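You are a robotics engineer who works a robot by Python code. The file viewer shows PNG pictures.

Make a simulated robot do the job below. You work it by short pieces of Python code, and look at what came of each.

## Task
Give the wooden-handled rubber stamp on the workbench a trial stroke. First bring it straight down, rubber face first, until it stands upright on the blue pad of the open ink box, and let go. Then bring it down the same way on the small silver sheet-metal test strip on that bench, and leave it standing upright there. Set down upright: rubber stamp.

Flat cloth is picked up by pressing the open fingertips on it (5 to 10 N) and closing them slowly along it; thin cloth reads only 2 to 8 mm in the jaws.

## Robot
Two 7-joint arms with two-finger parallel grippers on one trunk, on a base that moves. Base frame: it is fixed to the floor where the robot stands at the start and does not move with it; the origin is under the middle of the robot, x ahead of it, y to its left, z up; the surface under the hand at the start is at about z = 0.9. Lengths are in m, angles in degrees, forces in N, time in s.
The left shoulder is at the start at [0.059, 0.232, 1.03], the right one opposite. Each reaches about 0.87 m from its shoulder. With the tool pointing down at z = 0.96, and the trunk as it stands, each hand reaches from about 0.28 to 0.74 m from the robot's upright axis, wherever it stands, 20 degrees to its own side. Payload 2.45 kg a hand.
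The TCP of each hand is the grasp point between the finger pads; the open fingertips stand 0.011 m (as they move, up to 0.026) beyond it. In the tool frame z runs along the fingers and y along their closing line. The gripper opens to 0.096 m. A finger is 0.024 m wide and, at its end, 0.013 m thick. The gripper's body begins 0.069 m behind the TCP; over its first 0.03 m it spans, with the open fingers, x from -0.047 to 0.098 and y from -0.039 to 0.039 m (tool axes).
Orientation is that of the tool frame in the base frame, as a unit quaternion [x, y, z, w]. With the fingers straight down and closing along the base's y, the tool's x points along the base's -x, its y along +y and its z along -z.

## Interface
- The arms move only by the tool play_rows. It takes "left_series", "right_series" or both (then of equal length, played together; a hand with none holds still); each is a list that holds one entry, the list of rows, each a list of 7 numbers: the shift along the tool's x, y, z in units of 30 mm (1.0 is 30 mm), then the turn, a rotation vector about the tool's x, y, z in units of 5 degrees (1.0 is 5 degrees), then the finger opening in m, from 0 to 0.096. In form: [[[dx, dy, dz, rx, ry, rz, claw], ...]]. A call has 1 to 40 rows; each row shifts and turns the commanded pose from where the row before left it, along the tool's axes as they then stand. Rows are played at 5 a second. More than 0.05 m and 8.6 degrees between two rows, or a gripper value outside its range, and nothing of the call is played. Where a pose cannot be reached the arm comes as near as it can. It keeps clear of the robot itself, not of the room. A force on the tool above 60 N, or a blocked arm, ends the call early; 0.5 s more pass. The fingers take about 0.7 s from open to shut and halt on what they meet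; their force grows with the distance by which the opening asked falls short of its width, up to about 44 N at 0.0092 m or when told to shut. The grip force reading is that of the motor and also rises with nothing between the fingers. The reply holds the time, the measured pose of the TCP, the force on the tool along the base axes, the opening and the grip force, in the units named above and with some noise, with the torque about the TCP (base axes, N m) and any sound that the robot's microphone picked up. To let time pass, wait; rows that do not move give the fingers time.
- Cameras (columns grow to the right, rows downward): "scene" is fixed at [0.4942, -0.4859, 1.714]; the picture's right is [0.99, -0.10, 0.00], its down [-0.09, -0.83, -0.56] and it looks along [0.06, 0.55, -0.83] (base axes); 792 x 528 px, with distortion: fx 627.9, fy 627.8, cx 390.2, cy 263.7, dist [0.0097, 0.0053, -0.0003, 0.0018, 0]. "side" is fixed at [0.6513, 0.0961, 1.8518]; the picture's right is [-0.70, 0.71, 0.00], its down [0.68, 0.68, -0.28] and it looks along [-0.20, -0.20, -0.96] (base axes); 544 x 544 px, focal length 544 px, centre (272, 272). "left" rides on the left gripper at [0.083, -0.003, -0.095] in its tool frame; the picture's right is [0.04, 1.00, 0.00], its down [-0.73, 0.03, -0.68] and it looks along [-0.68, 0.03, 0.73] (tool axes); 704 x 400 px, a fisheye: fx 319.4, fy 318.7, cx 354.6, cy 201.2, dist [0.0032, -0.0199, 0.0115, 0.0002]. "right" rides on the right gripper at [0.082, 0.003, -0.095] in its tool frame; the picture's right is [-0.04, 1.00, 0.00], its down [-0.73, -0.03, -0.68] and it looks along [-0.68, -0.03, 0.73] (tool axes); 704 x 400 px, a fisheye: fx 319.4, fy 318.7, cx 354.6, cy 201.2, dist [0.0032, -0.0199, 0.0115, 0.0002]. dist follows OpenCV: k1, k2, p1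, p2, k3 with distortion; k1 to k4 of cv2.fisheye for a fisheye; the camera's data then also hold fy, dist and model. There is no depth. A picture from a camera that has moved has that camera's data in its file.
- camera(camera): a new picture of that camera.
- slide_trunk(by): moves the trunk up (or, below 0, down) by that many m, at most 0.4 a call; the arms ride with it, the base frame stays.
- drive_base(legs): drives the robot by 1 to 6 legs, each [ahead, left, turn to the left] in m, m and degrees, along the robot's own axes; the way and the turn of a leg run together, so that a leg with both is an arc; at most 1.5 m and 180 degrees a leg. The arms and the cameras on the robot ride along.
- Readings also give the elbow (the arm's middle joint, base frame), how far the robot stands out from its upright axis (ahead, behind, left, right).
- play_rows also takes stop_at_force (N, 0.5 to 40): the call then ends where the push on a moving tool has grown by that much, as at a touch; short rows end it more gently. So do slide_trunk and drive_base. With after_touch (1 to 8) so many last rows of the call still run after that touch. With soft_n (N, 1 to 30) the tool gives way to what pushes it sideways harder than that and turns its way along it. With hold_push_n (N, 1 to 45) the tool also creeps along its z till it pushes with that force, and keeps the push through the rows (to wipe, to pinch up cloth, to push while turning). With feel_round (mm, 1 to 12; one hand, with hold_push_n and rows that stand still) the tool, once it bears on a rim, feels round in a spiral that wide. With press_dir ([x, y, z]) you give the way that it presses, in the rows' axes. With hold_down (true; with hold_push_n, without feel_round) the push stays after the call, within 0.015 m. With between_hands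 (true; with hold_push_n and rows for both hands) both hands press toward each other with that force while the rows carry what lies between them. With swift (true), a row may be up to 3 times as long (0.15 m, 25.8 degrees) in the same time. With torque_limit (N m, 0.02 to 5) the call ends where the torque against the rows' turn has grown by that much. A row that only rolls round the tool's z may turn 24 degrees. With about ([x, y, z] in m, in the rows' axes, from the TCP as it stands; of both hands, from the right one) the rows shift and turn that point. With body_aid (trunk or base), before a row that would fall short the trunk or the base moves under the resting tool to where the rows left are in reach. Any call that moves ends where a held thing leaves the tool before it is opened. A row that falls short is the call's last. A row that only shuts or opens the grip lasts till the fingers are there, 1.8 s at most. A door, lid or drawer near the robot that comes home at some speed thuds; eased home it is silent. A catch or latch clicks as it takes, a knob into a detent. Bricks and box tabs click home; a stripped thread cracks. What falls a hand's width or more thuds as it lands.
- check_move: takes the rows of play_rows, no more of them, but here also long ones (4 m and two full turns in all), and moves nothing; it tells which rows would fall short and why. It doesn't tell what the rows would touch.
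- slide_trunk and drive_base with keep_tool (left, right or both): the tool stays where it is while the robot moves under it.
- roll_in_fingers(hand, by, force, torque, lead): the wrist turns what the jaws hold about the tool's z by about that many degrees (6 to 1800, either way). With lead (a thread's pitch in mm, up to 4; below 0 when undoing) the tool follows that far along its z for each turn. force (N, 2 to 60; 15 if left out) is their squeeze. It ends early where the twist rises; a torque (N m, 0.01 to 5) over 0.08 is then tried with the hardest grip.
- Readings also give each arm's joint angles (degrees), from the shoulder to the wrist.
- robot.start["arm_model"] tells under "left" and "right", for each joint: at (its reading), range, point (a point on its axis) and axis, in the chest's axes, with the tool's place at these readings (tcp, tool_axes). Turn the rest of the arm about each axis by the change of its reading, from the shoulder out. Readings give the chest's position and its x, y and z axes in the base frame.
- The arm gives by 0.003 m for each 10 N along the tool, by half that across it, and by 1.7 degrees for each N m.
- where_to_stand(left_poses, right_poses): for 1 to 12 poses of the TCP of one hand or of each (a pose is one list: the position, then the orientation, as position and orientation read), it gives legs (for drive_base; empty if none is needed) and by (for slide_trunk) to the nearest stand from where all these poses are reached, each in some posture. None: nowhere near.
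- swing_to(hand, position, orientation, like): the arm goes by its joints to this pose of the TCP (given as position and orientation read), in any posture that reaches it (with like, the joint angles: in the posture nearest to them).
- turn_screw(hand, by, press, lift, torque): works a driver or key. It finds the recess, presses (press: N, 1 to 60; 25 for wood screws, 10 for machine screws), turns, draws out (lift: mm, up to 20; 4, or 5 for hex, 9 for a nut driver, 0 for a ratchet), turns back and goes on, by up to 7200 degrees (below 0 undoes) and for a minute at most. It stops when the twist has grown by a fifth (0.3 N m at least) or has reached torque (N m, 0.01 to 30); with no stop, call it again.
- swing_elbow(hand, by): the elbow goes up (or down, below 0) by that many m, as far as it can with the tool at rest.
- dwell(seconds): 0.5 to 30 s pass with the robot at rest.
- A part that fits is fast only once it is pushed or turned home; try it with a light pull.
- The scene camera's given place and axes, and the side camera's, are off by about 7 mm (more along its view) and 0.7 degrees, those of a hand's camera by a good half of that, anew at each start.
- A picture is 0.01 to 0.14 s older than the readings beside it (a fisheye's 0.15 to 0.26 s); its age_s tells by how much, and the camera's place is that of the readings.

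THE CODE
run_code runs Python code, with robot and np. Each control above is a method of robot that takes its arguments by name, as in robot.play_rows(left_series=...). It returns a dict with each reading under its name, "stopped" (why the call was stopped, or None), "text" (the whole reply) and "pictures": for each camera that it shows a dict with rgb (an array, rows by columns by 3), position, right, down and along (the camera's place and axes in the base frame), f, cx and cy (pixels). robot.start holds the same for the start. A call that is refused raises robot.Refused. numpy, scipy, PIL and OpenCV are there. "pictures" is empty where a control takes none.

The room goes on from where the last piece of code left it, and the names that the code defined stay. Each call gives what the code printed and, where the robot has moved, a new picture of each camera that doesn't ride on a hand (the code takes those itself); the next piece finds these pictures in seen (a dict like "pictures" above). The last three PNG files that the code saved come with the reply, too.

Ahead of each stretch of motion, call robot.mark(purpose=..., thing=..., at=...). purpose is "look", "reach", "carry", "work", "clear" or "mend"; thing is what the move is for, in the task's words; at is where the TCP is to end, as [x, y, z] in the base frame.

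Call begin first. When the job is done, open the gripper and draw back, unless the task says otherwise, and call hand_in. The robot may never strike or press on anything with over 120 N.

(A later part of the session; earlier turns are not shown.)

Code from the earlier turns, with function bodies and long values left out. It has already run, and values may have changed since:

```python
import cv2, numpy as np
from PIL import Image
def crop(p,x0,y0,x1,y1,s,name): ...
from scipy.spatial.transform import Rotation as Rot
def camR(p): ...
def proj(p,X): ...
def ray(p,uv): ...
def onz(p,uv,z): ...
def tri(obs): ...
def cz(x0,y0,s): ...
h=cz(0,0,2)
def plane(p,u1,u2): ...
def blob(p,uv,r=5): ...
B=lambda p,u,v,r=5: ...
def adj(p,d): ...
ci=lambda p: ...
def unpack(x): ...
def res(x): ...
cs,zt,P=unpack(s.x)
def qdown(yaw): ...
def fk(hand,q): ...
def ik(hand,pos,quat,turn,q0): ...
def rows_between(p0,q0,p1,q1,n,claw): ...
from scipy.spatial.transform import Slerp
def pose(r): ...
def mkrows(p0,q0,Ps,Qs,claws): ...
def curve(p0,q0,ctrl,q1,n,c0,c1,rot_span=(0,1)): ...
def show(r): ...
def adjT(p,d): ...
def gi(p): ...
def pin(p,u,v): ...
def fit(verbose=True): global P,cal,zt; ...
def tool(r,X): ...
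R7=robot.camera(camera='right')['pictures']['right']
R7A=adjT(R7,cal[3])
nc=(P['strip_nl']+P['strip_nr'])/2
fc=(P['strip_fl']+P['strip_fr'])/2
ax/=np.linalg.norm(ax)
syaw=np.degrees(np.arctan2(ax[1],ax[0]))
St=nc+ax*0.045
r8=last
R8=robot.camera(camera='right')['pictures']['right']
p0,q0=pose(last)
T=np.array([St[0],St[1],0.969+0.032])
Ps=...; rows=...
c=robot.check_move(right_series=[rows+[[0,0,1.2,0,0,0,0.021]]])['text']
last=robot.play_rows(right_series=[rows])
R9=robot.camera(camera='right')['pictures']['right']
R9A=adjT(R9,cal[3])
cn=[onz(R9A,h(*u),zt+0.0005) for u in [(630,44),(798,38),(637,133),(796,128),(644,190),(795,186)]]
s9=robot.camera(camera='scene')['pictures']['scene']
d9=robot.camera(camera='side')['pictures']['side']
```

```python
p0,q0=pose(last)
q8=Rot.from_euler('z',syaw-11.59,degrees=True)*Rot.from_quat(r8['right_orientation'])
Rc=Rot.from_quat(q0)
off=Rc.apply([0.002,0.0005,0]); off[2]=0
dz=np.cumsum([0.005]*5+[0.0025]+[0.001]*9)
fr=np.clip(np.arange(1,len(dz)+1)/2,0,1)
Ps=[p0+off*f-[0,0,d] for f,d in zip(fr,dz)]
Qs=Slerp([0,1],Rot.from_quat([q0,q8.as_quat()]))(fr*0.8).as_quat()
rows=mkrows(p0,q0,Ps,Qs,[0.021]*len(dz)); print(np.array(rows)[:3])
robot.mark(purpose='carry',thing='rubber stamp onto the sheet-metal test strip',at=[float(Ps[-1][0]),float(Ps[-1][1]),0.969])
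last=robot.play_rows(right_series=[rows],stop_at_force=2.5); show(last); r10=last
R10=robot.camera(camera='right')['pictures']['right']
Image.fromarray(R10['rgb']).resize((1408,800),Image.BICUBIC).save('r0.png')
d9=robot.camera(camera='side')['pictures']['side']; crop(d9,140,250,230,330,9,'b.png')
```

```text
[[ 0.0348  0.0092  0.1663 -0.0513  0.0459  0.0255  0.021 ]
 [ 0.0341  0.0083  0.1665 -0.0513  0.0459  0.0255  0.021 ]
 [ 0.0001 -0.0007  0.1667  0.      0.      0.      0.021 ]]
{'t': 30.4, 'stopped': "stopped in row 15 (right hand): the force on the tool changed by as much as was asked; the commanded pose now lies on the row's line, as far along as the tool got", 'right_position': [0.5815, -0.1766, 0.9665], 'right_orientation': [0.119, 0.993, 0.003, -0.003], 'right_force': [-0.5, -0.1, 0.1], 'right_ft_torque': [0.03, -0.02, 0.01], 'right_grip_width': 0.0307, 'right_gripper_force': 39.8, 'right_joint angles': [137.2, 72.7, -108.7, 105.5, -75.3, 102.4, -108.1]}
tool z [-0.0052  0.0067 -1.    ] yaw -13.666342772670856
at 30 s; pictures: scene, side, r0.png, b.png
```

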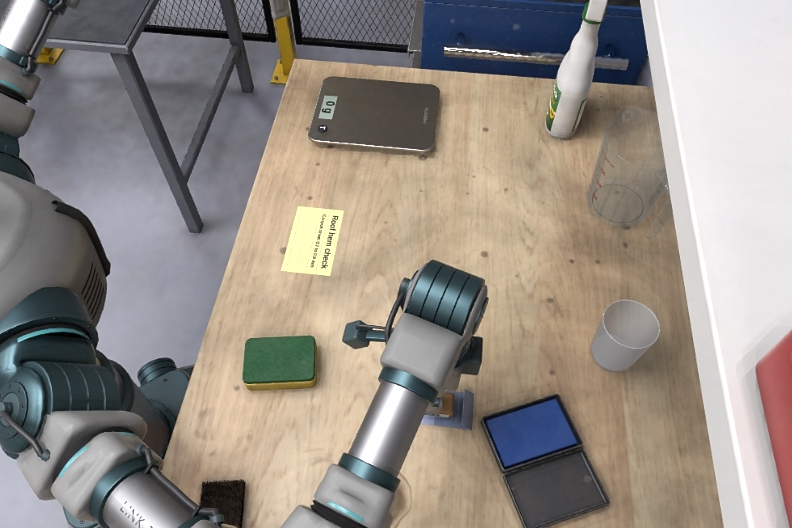

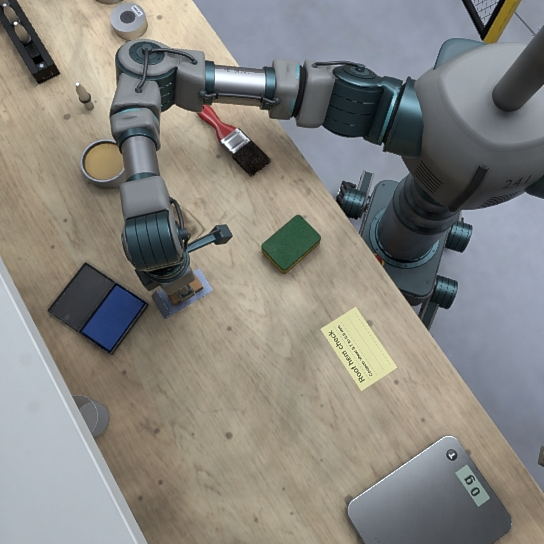

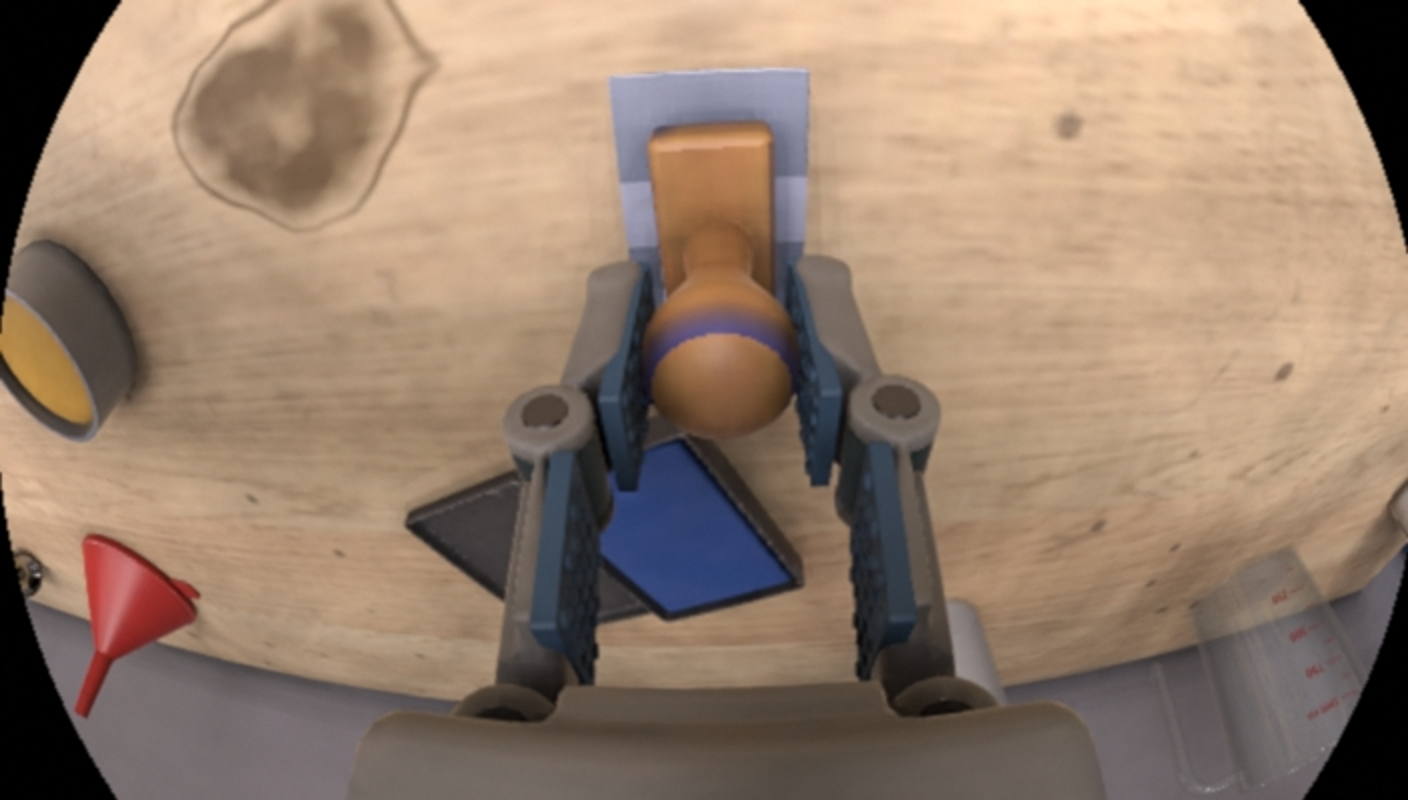

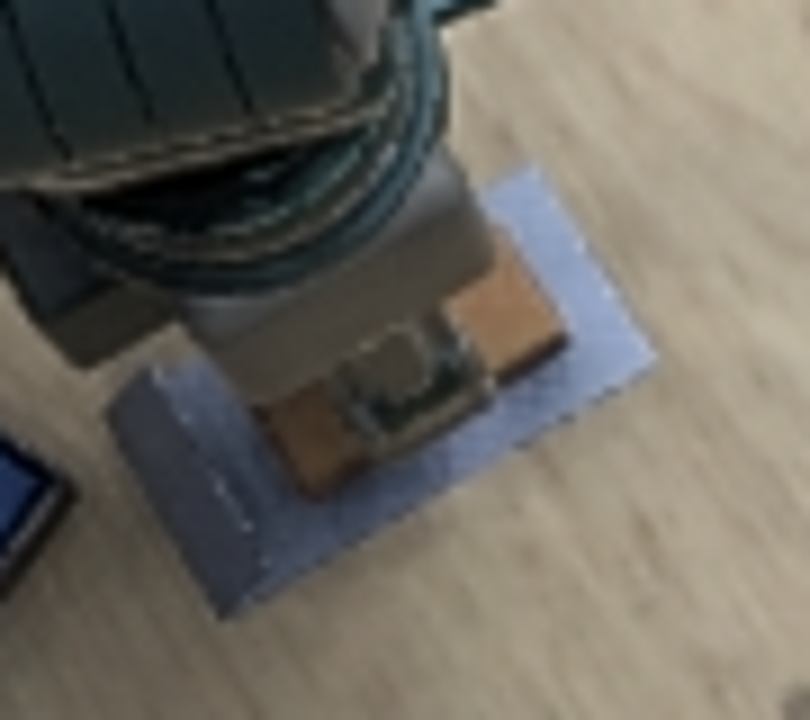

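```python
p0,q0=pose(last)
robot.mark(purpose='carry',thing='rubber stamp onto the sheet-metal test strip',at=[float(p0[0]),float(p0[1]),float(p0[2]-0.001)])
last=robot.play_rows(right_series=[[[0,0,0.001/0.03,0,0,0,0.021],[0,0,0,0,0,0,0.021],[0,0,0,0,0,0,0.021]]]); show(last)
assert last['right_force'][2]>0.8
p0,q0=pose(last)
E=np.array([0.50,-0.20,1.10])
rows,Ps=curve(p0,q0,[p0+[0,0,0.08],p0+[0,0,0.11],E],q0,11,0.07,0.085)
rows=[[0,0,0,0,0,0,c] for c in (0.032,0.045,0.062,0.07)]+rows
print(Ps)
c=robot.check_move(right_series=[rows])['text']; print(c)
assert 'every row' in c
robot.mark(purpose='clear',thing='rubber stamp standing on the test strip',at=[float(v) for v in E])
last=robot.play_rows(right_series=[rows]); show(last); print(last['text'])
R11=robot.camera(camera='right')['pictures']['right']
Image.fromarray(R11['rgb']).resize((1408,800),Image.BICUBIC).save('r0.png')
s9=robot.camera(camera='scene')['pictures']['scene']; d9=robot.camera(camera='side')['pictures']['side']
crop(s9,385,350,495,445,9,'a.png'); crop(d9,140,250,230,330,9,'b.png')
```

```text
{'t': 31.1, 'stopped': None, 'right_position': [0.581, -0.1767, 0.9664], 'right_orientation': [0.12, 0.993, 0.003, -0.001], 'right_force': [1.7, 0.1, 1.7], 'right_ft_torque': [0.05, -0.09, -0.01], 'right_grip_width': 0.0307, 'right_gripper_force': 39.7, 'right_joint angles': [137.2, 72.8, -108.7, 105.7, -75.3, 102.3, -108.0]}
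tool z [-0.0013  0.0062 -1.    ] yaw -13.78065377830706
[[ 0.581  -0.1767  0.97  ]
 [ 0.581  -0.1767  0.9806]
 [ 0.5808 -0.1768  0.9972]
 [ 0.5797 -0.1771  1.0186]
 [ 0.5754 -0.1783  1.0425]
 [ 0.5642 -0.1815  1.0649]
 [ 0.5464 -0.1866  1.0807]
 [ 0.5281 -0.1919  1.0902]
 [ 0.513  -0.1962  1.0959]
 [ 0.5033 -0.199   1.099 ]
 [ 0.5    -0.2     1.1   ]]
every row is in reach
{'t': 35.8, 'stopped': None, 'right_position': [0.5007, -0.2011, 1.0997], 'right_orientation': [0.12, 0.993, 0.004, -0.003], 'right_force': [-0.1, -0.1, 0.7], 'right_ft_torque': [-0.01, -0.01, -0.01], 'right_grip_width': 0.0841, 'right_gripper_force': 0.1, 'right_joint angles': [169.7, 70.2, -121.9, 107.1, -58.5, 115.5, -102.9]}
tool z [-0.005   0.0087 -1.    ] yaw -13.779666233826221
t: 35.8
left_position: [0.401, 0.4191, 1.1322]
left_orientation: [-0.221, 0.975, 0.001, -0.001]
left_force: [-0.4, -0.4, 0.0]
left_ft_torque: [0.0, -0.03, -0.02]
left_grip_width: 0.0959
left_gripper_force: 0.0
left_joint angles: [133.0, 31.9, -88.8, 71.9, -68.3, 115.1, -134.9]
left_elbow: [0.1195, 0.4845, 1.1981]
right_position: [0.5007, -0.2011, 1.0997]
right_orientation: [0.12, 0.993, 0.004, -0.003]
right_force: [-0.1, -0.1, 0.7]
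right_ft_torque: [-0.01, -0.01, -0.01]
right_grip_width: 0.0841
right_gripper_force: 0.1
right_joint angles: [169.7, 70.2, -121.9, 107.1, -58.5, 115.5, -102.9]
right_elbow: [0.3457, -0.4422, 1.1577]
right joints allow a turn about the tool's z of: [270.0, -60.0]
trunk travel left (down, up): [-0.202, 0.365]
robot x, y, heading: [-0.0015, 0.0015, 25.5]
stands out: [0.597, 0.295, 0.456, 0.623]
chest position: [0.0405, 0.0188, 1.0329]
chest axes: [[0.8859, 0.4226, -0.1914], [-0.4303, 0.9027, 0.0013], [0.1733, 0.0812, 0.9815]]
at 36 s; pictures: scene, side, r0.png, a.png, b.png
```

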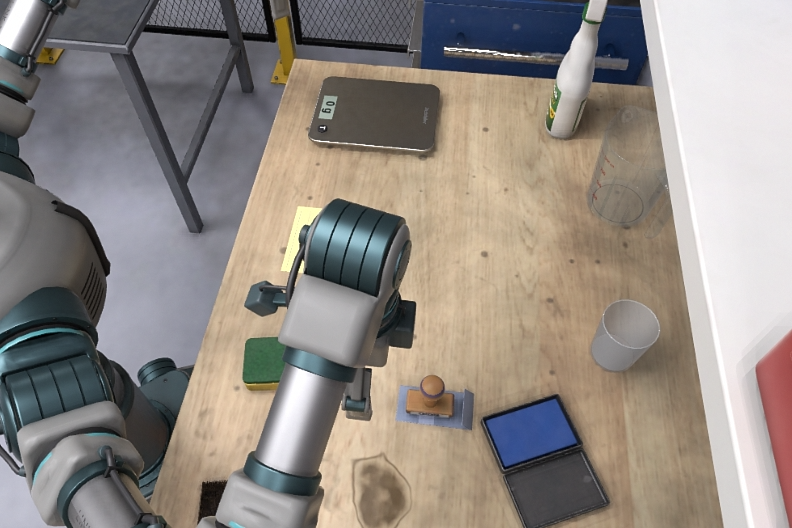

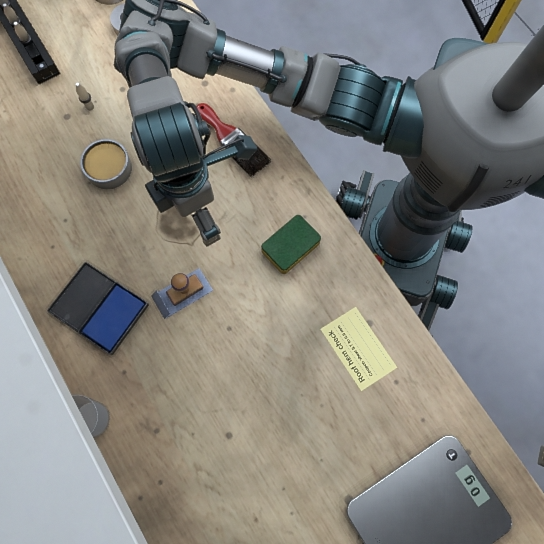

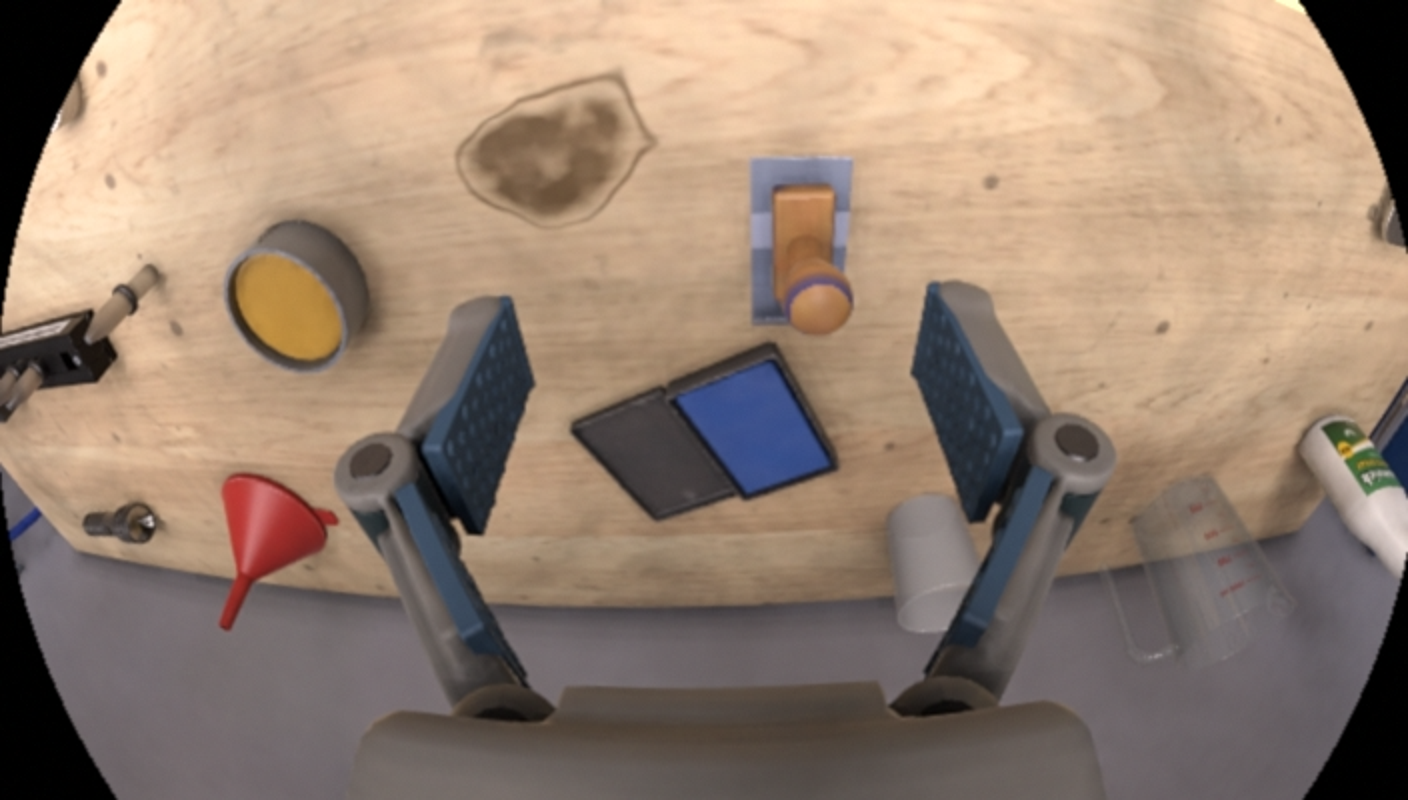

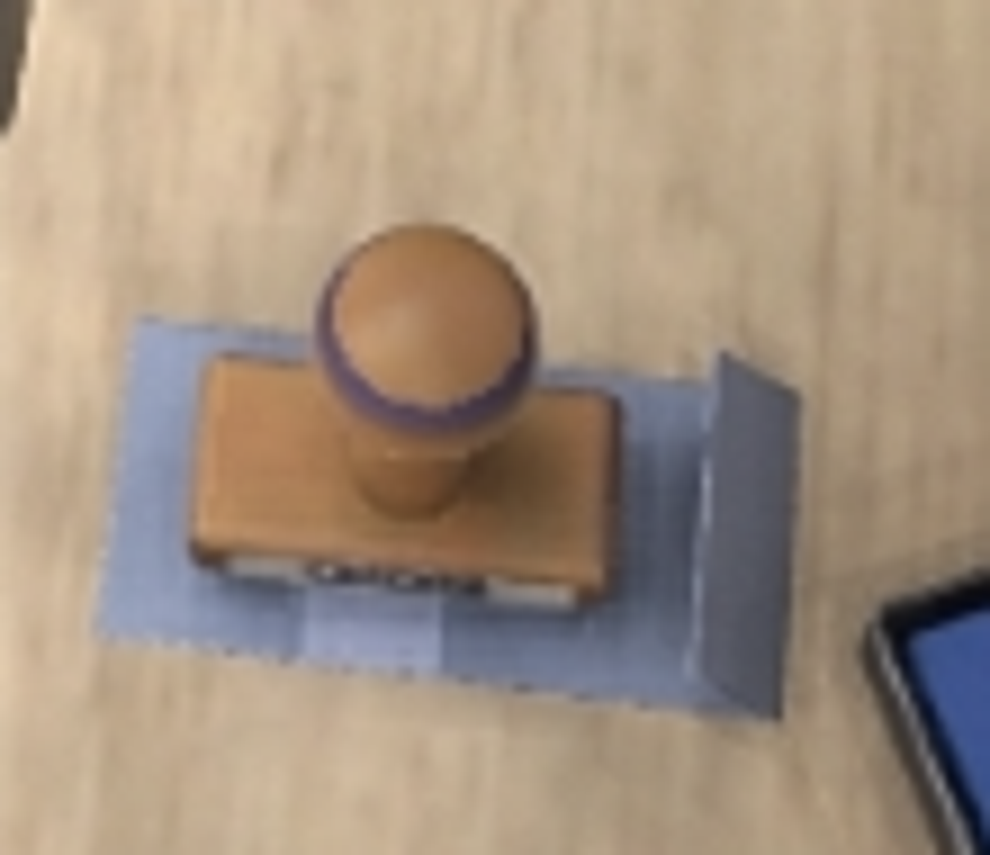

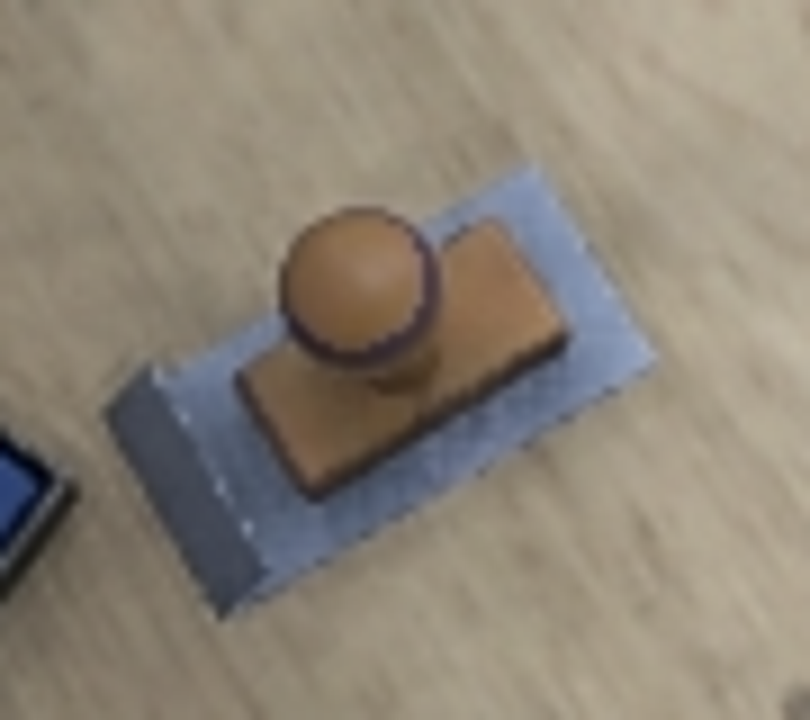

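Request:
hand_in()

```text
Handed in.
```

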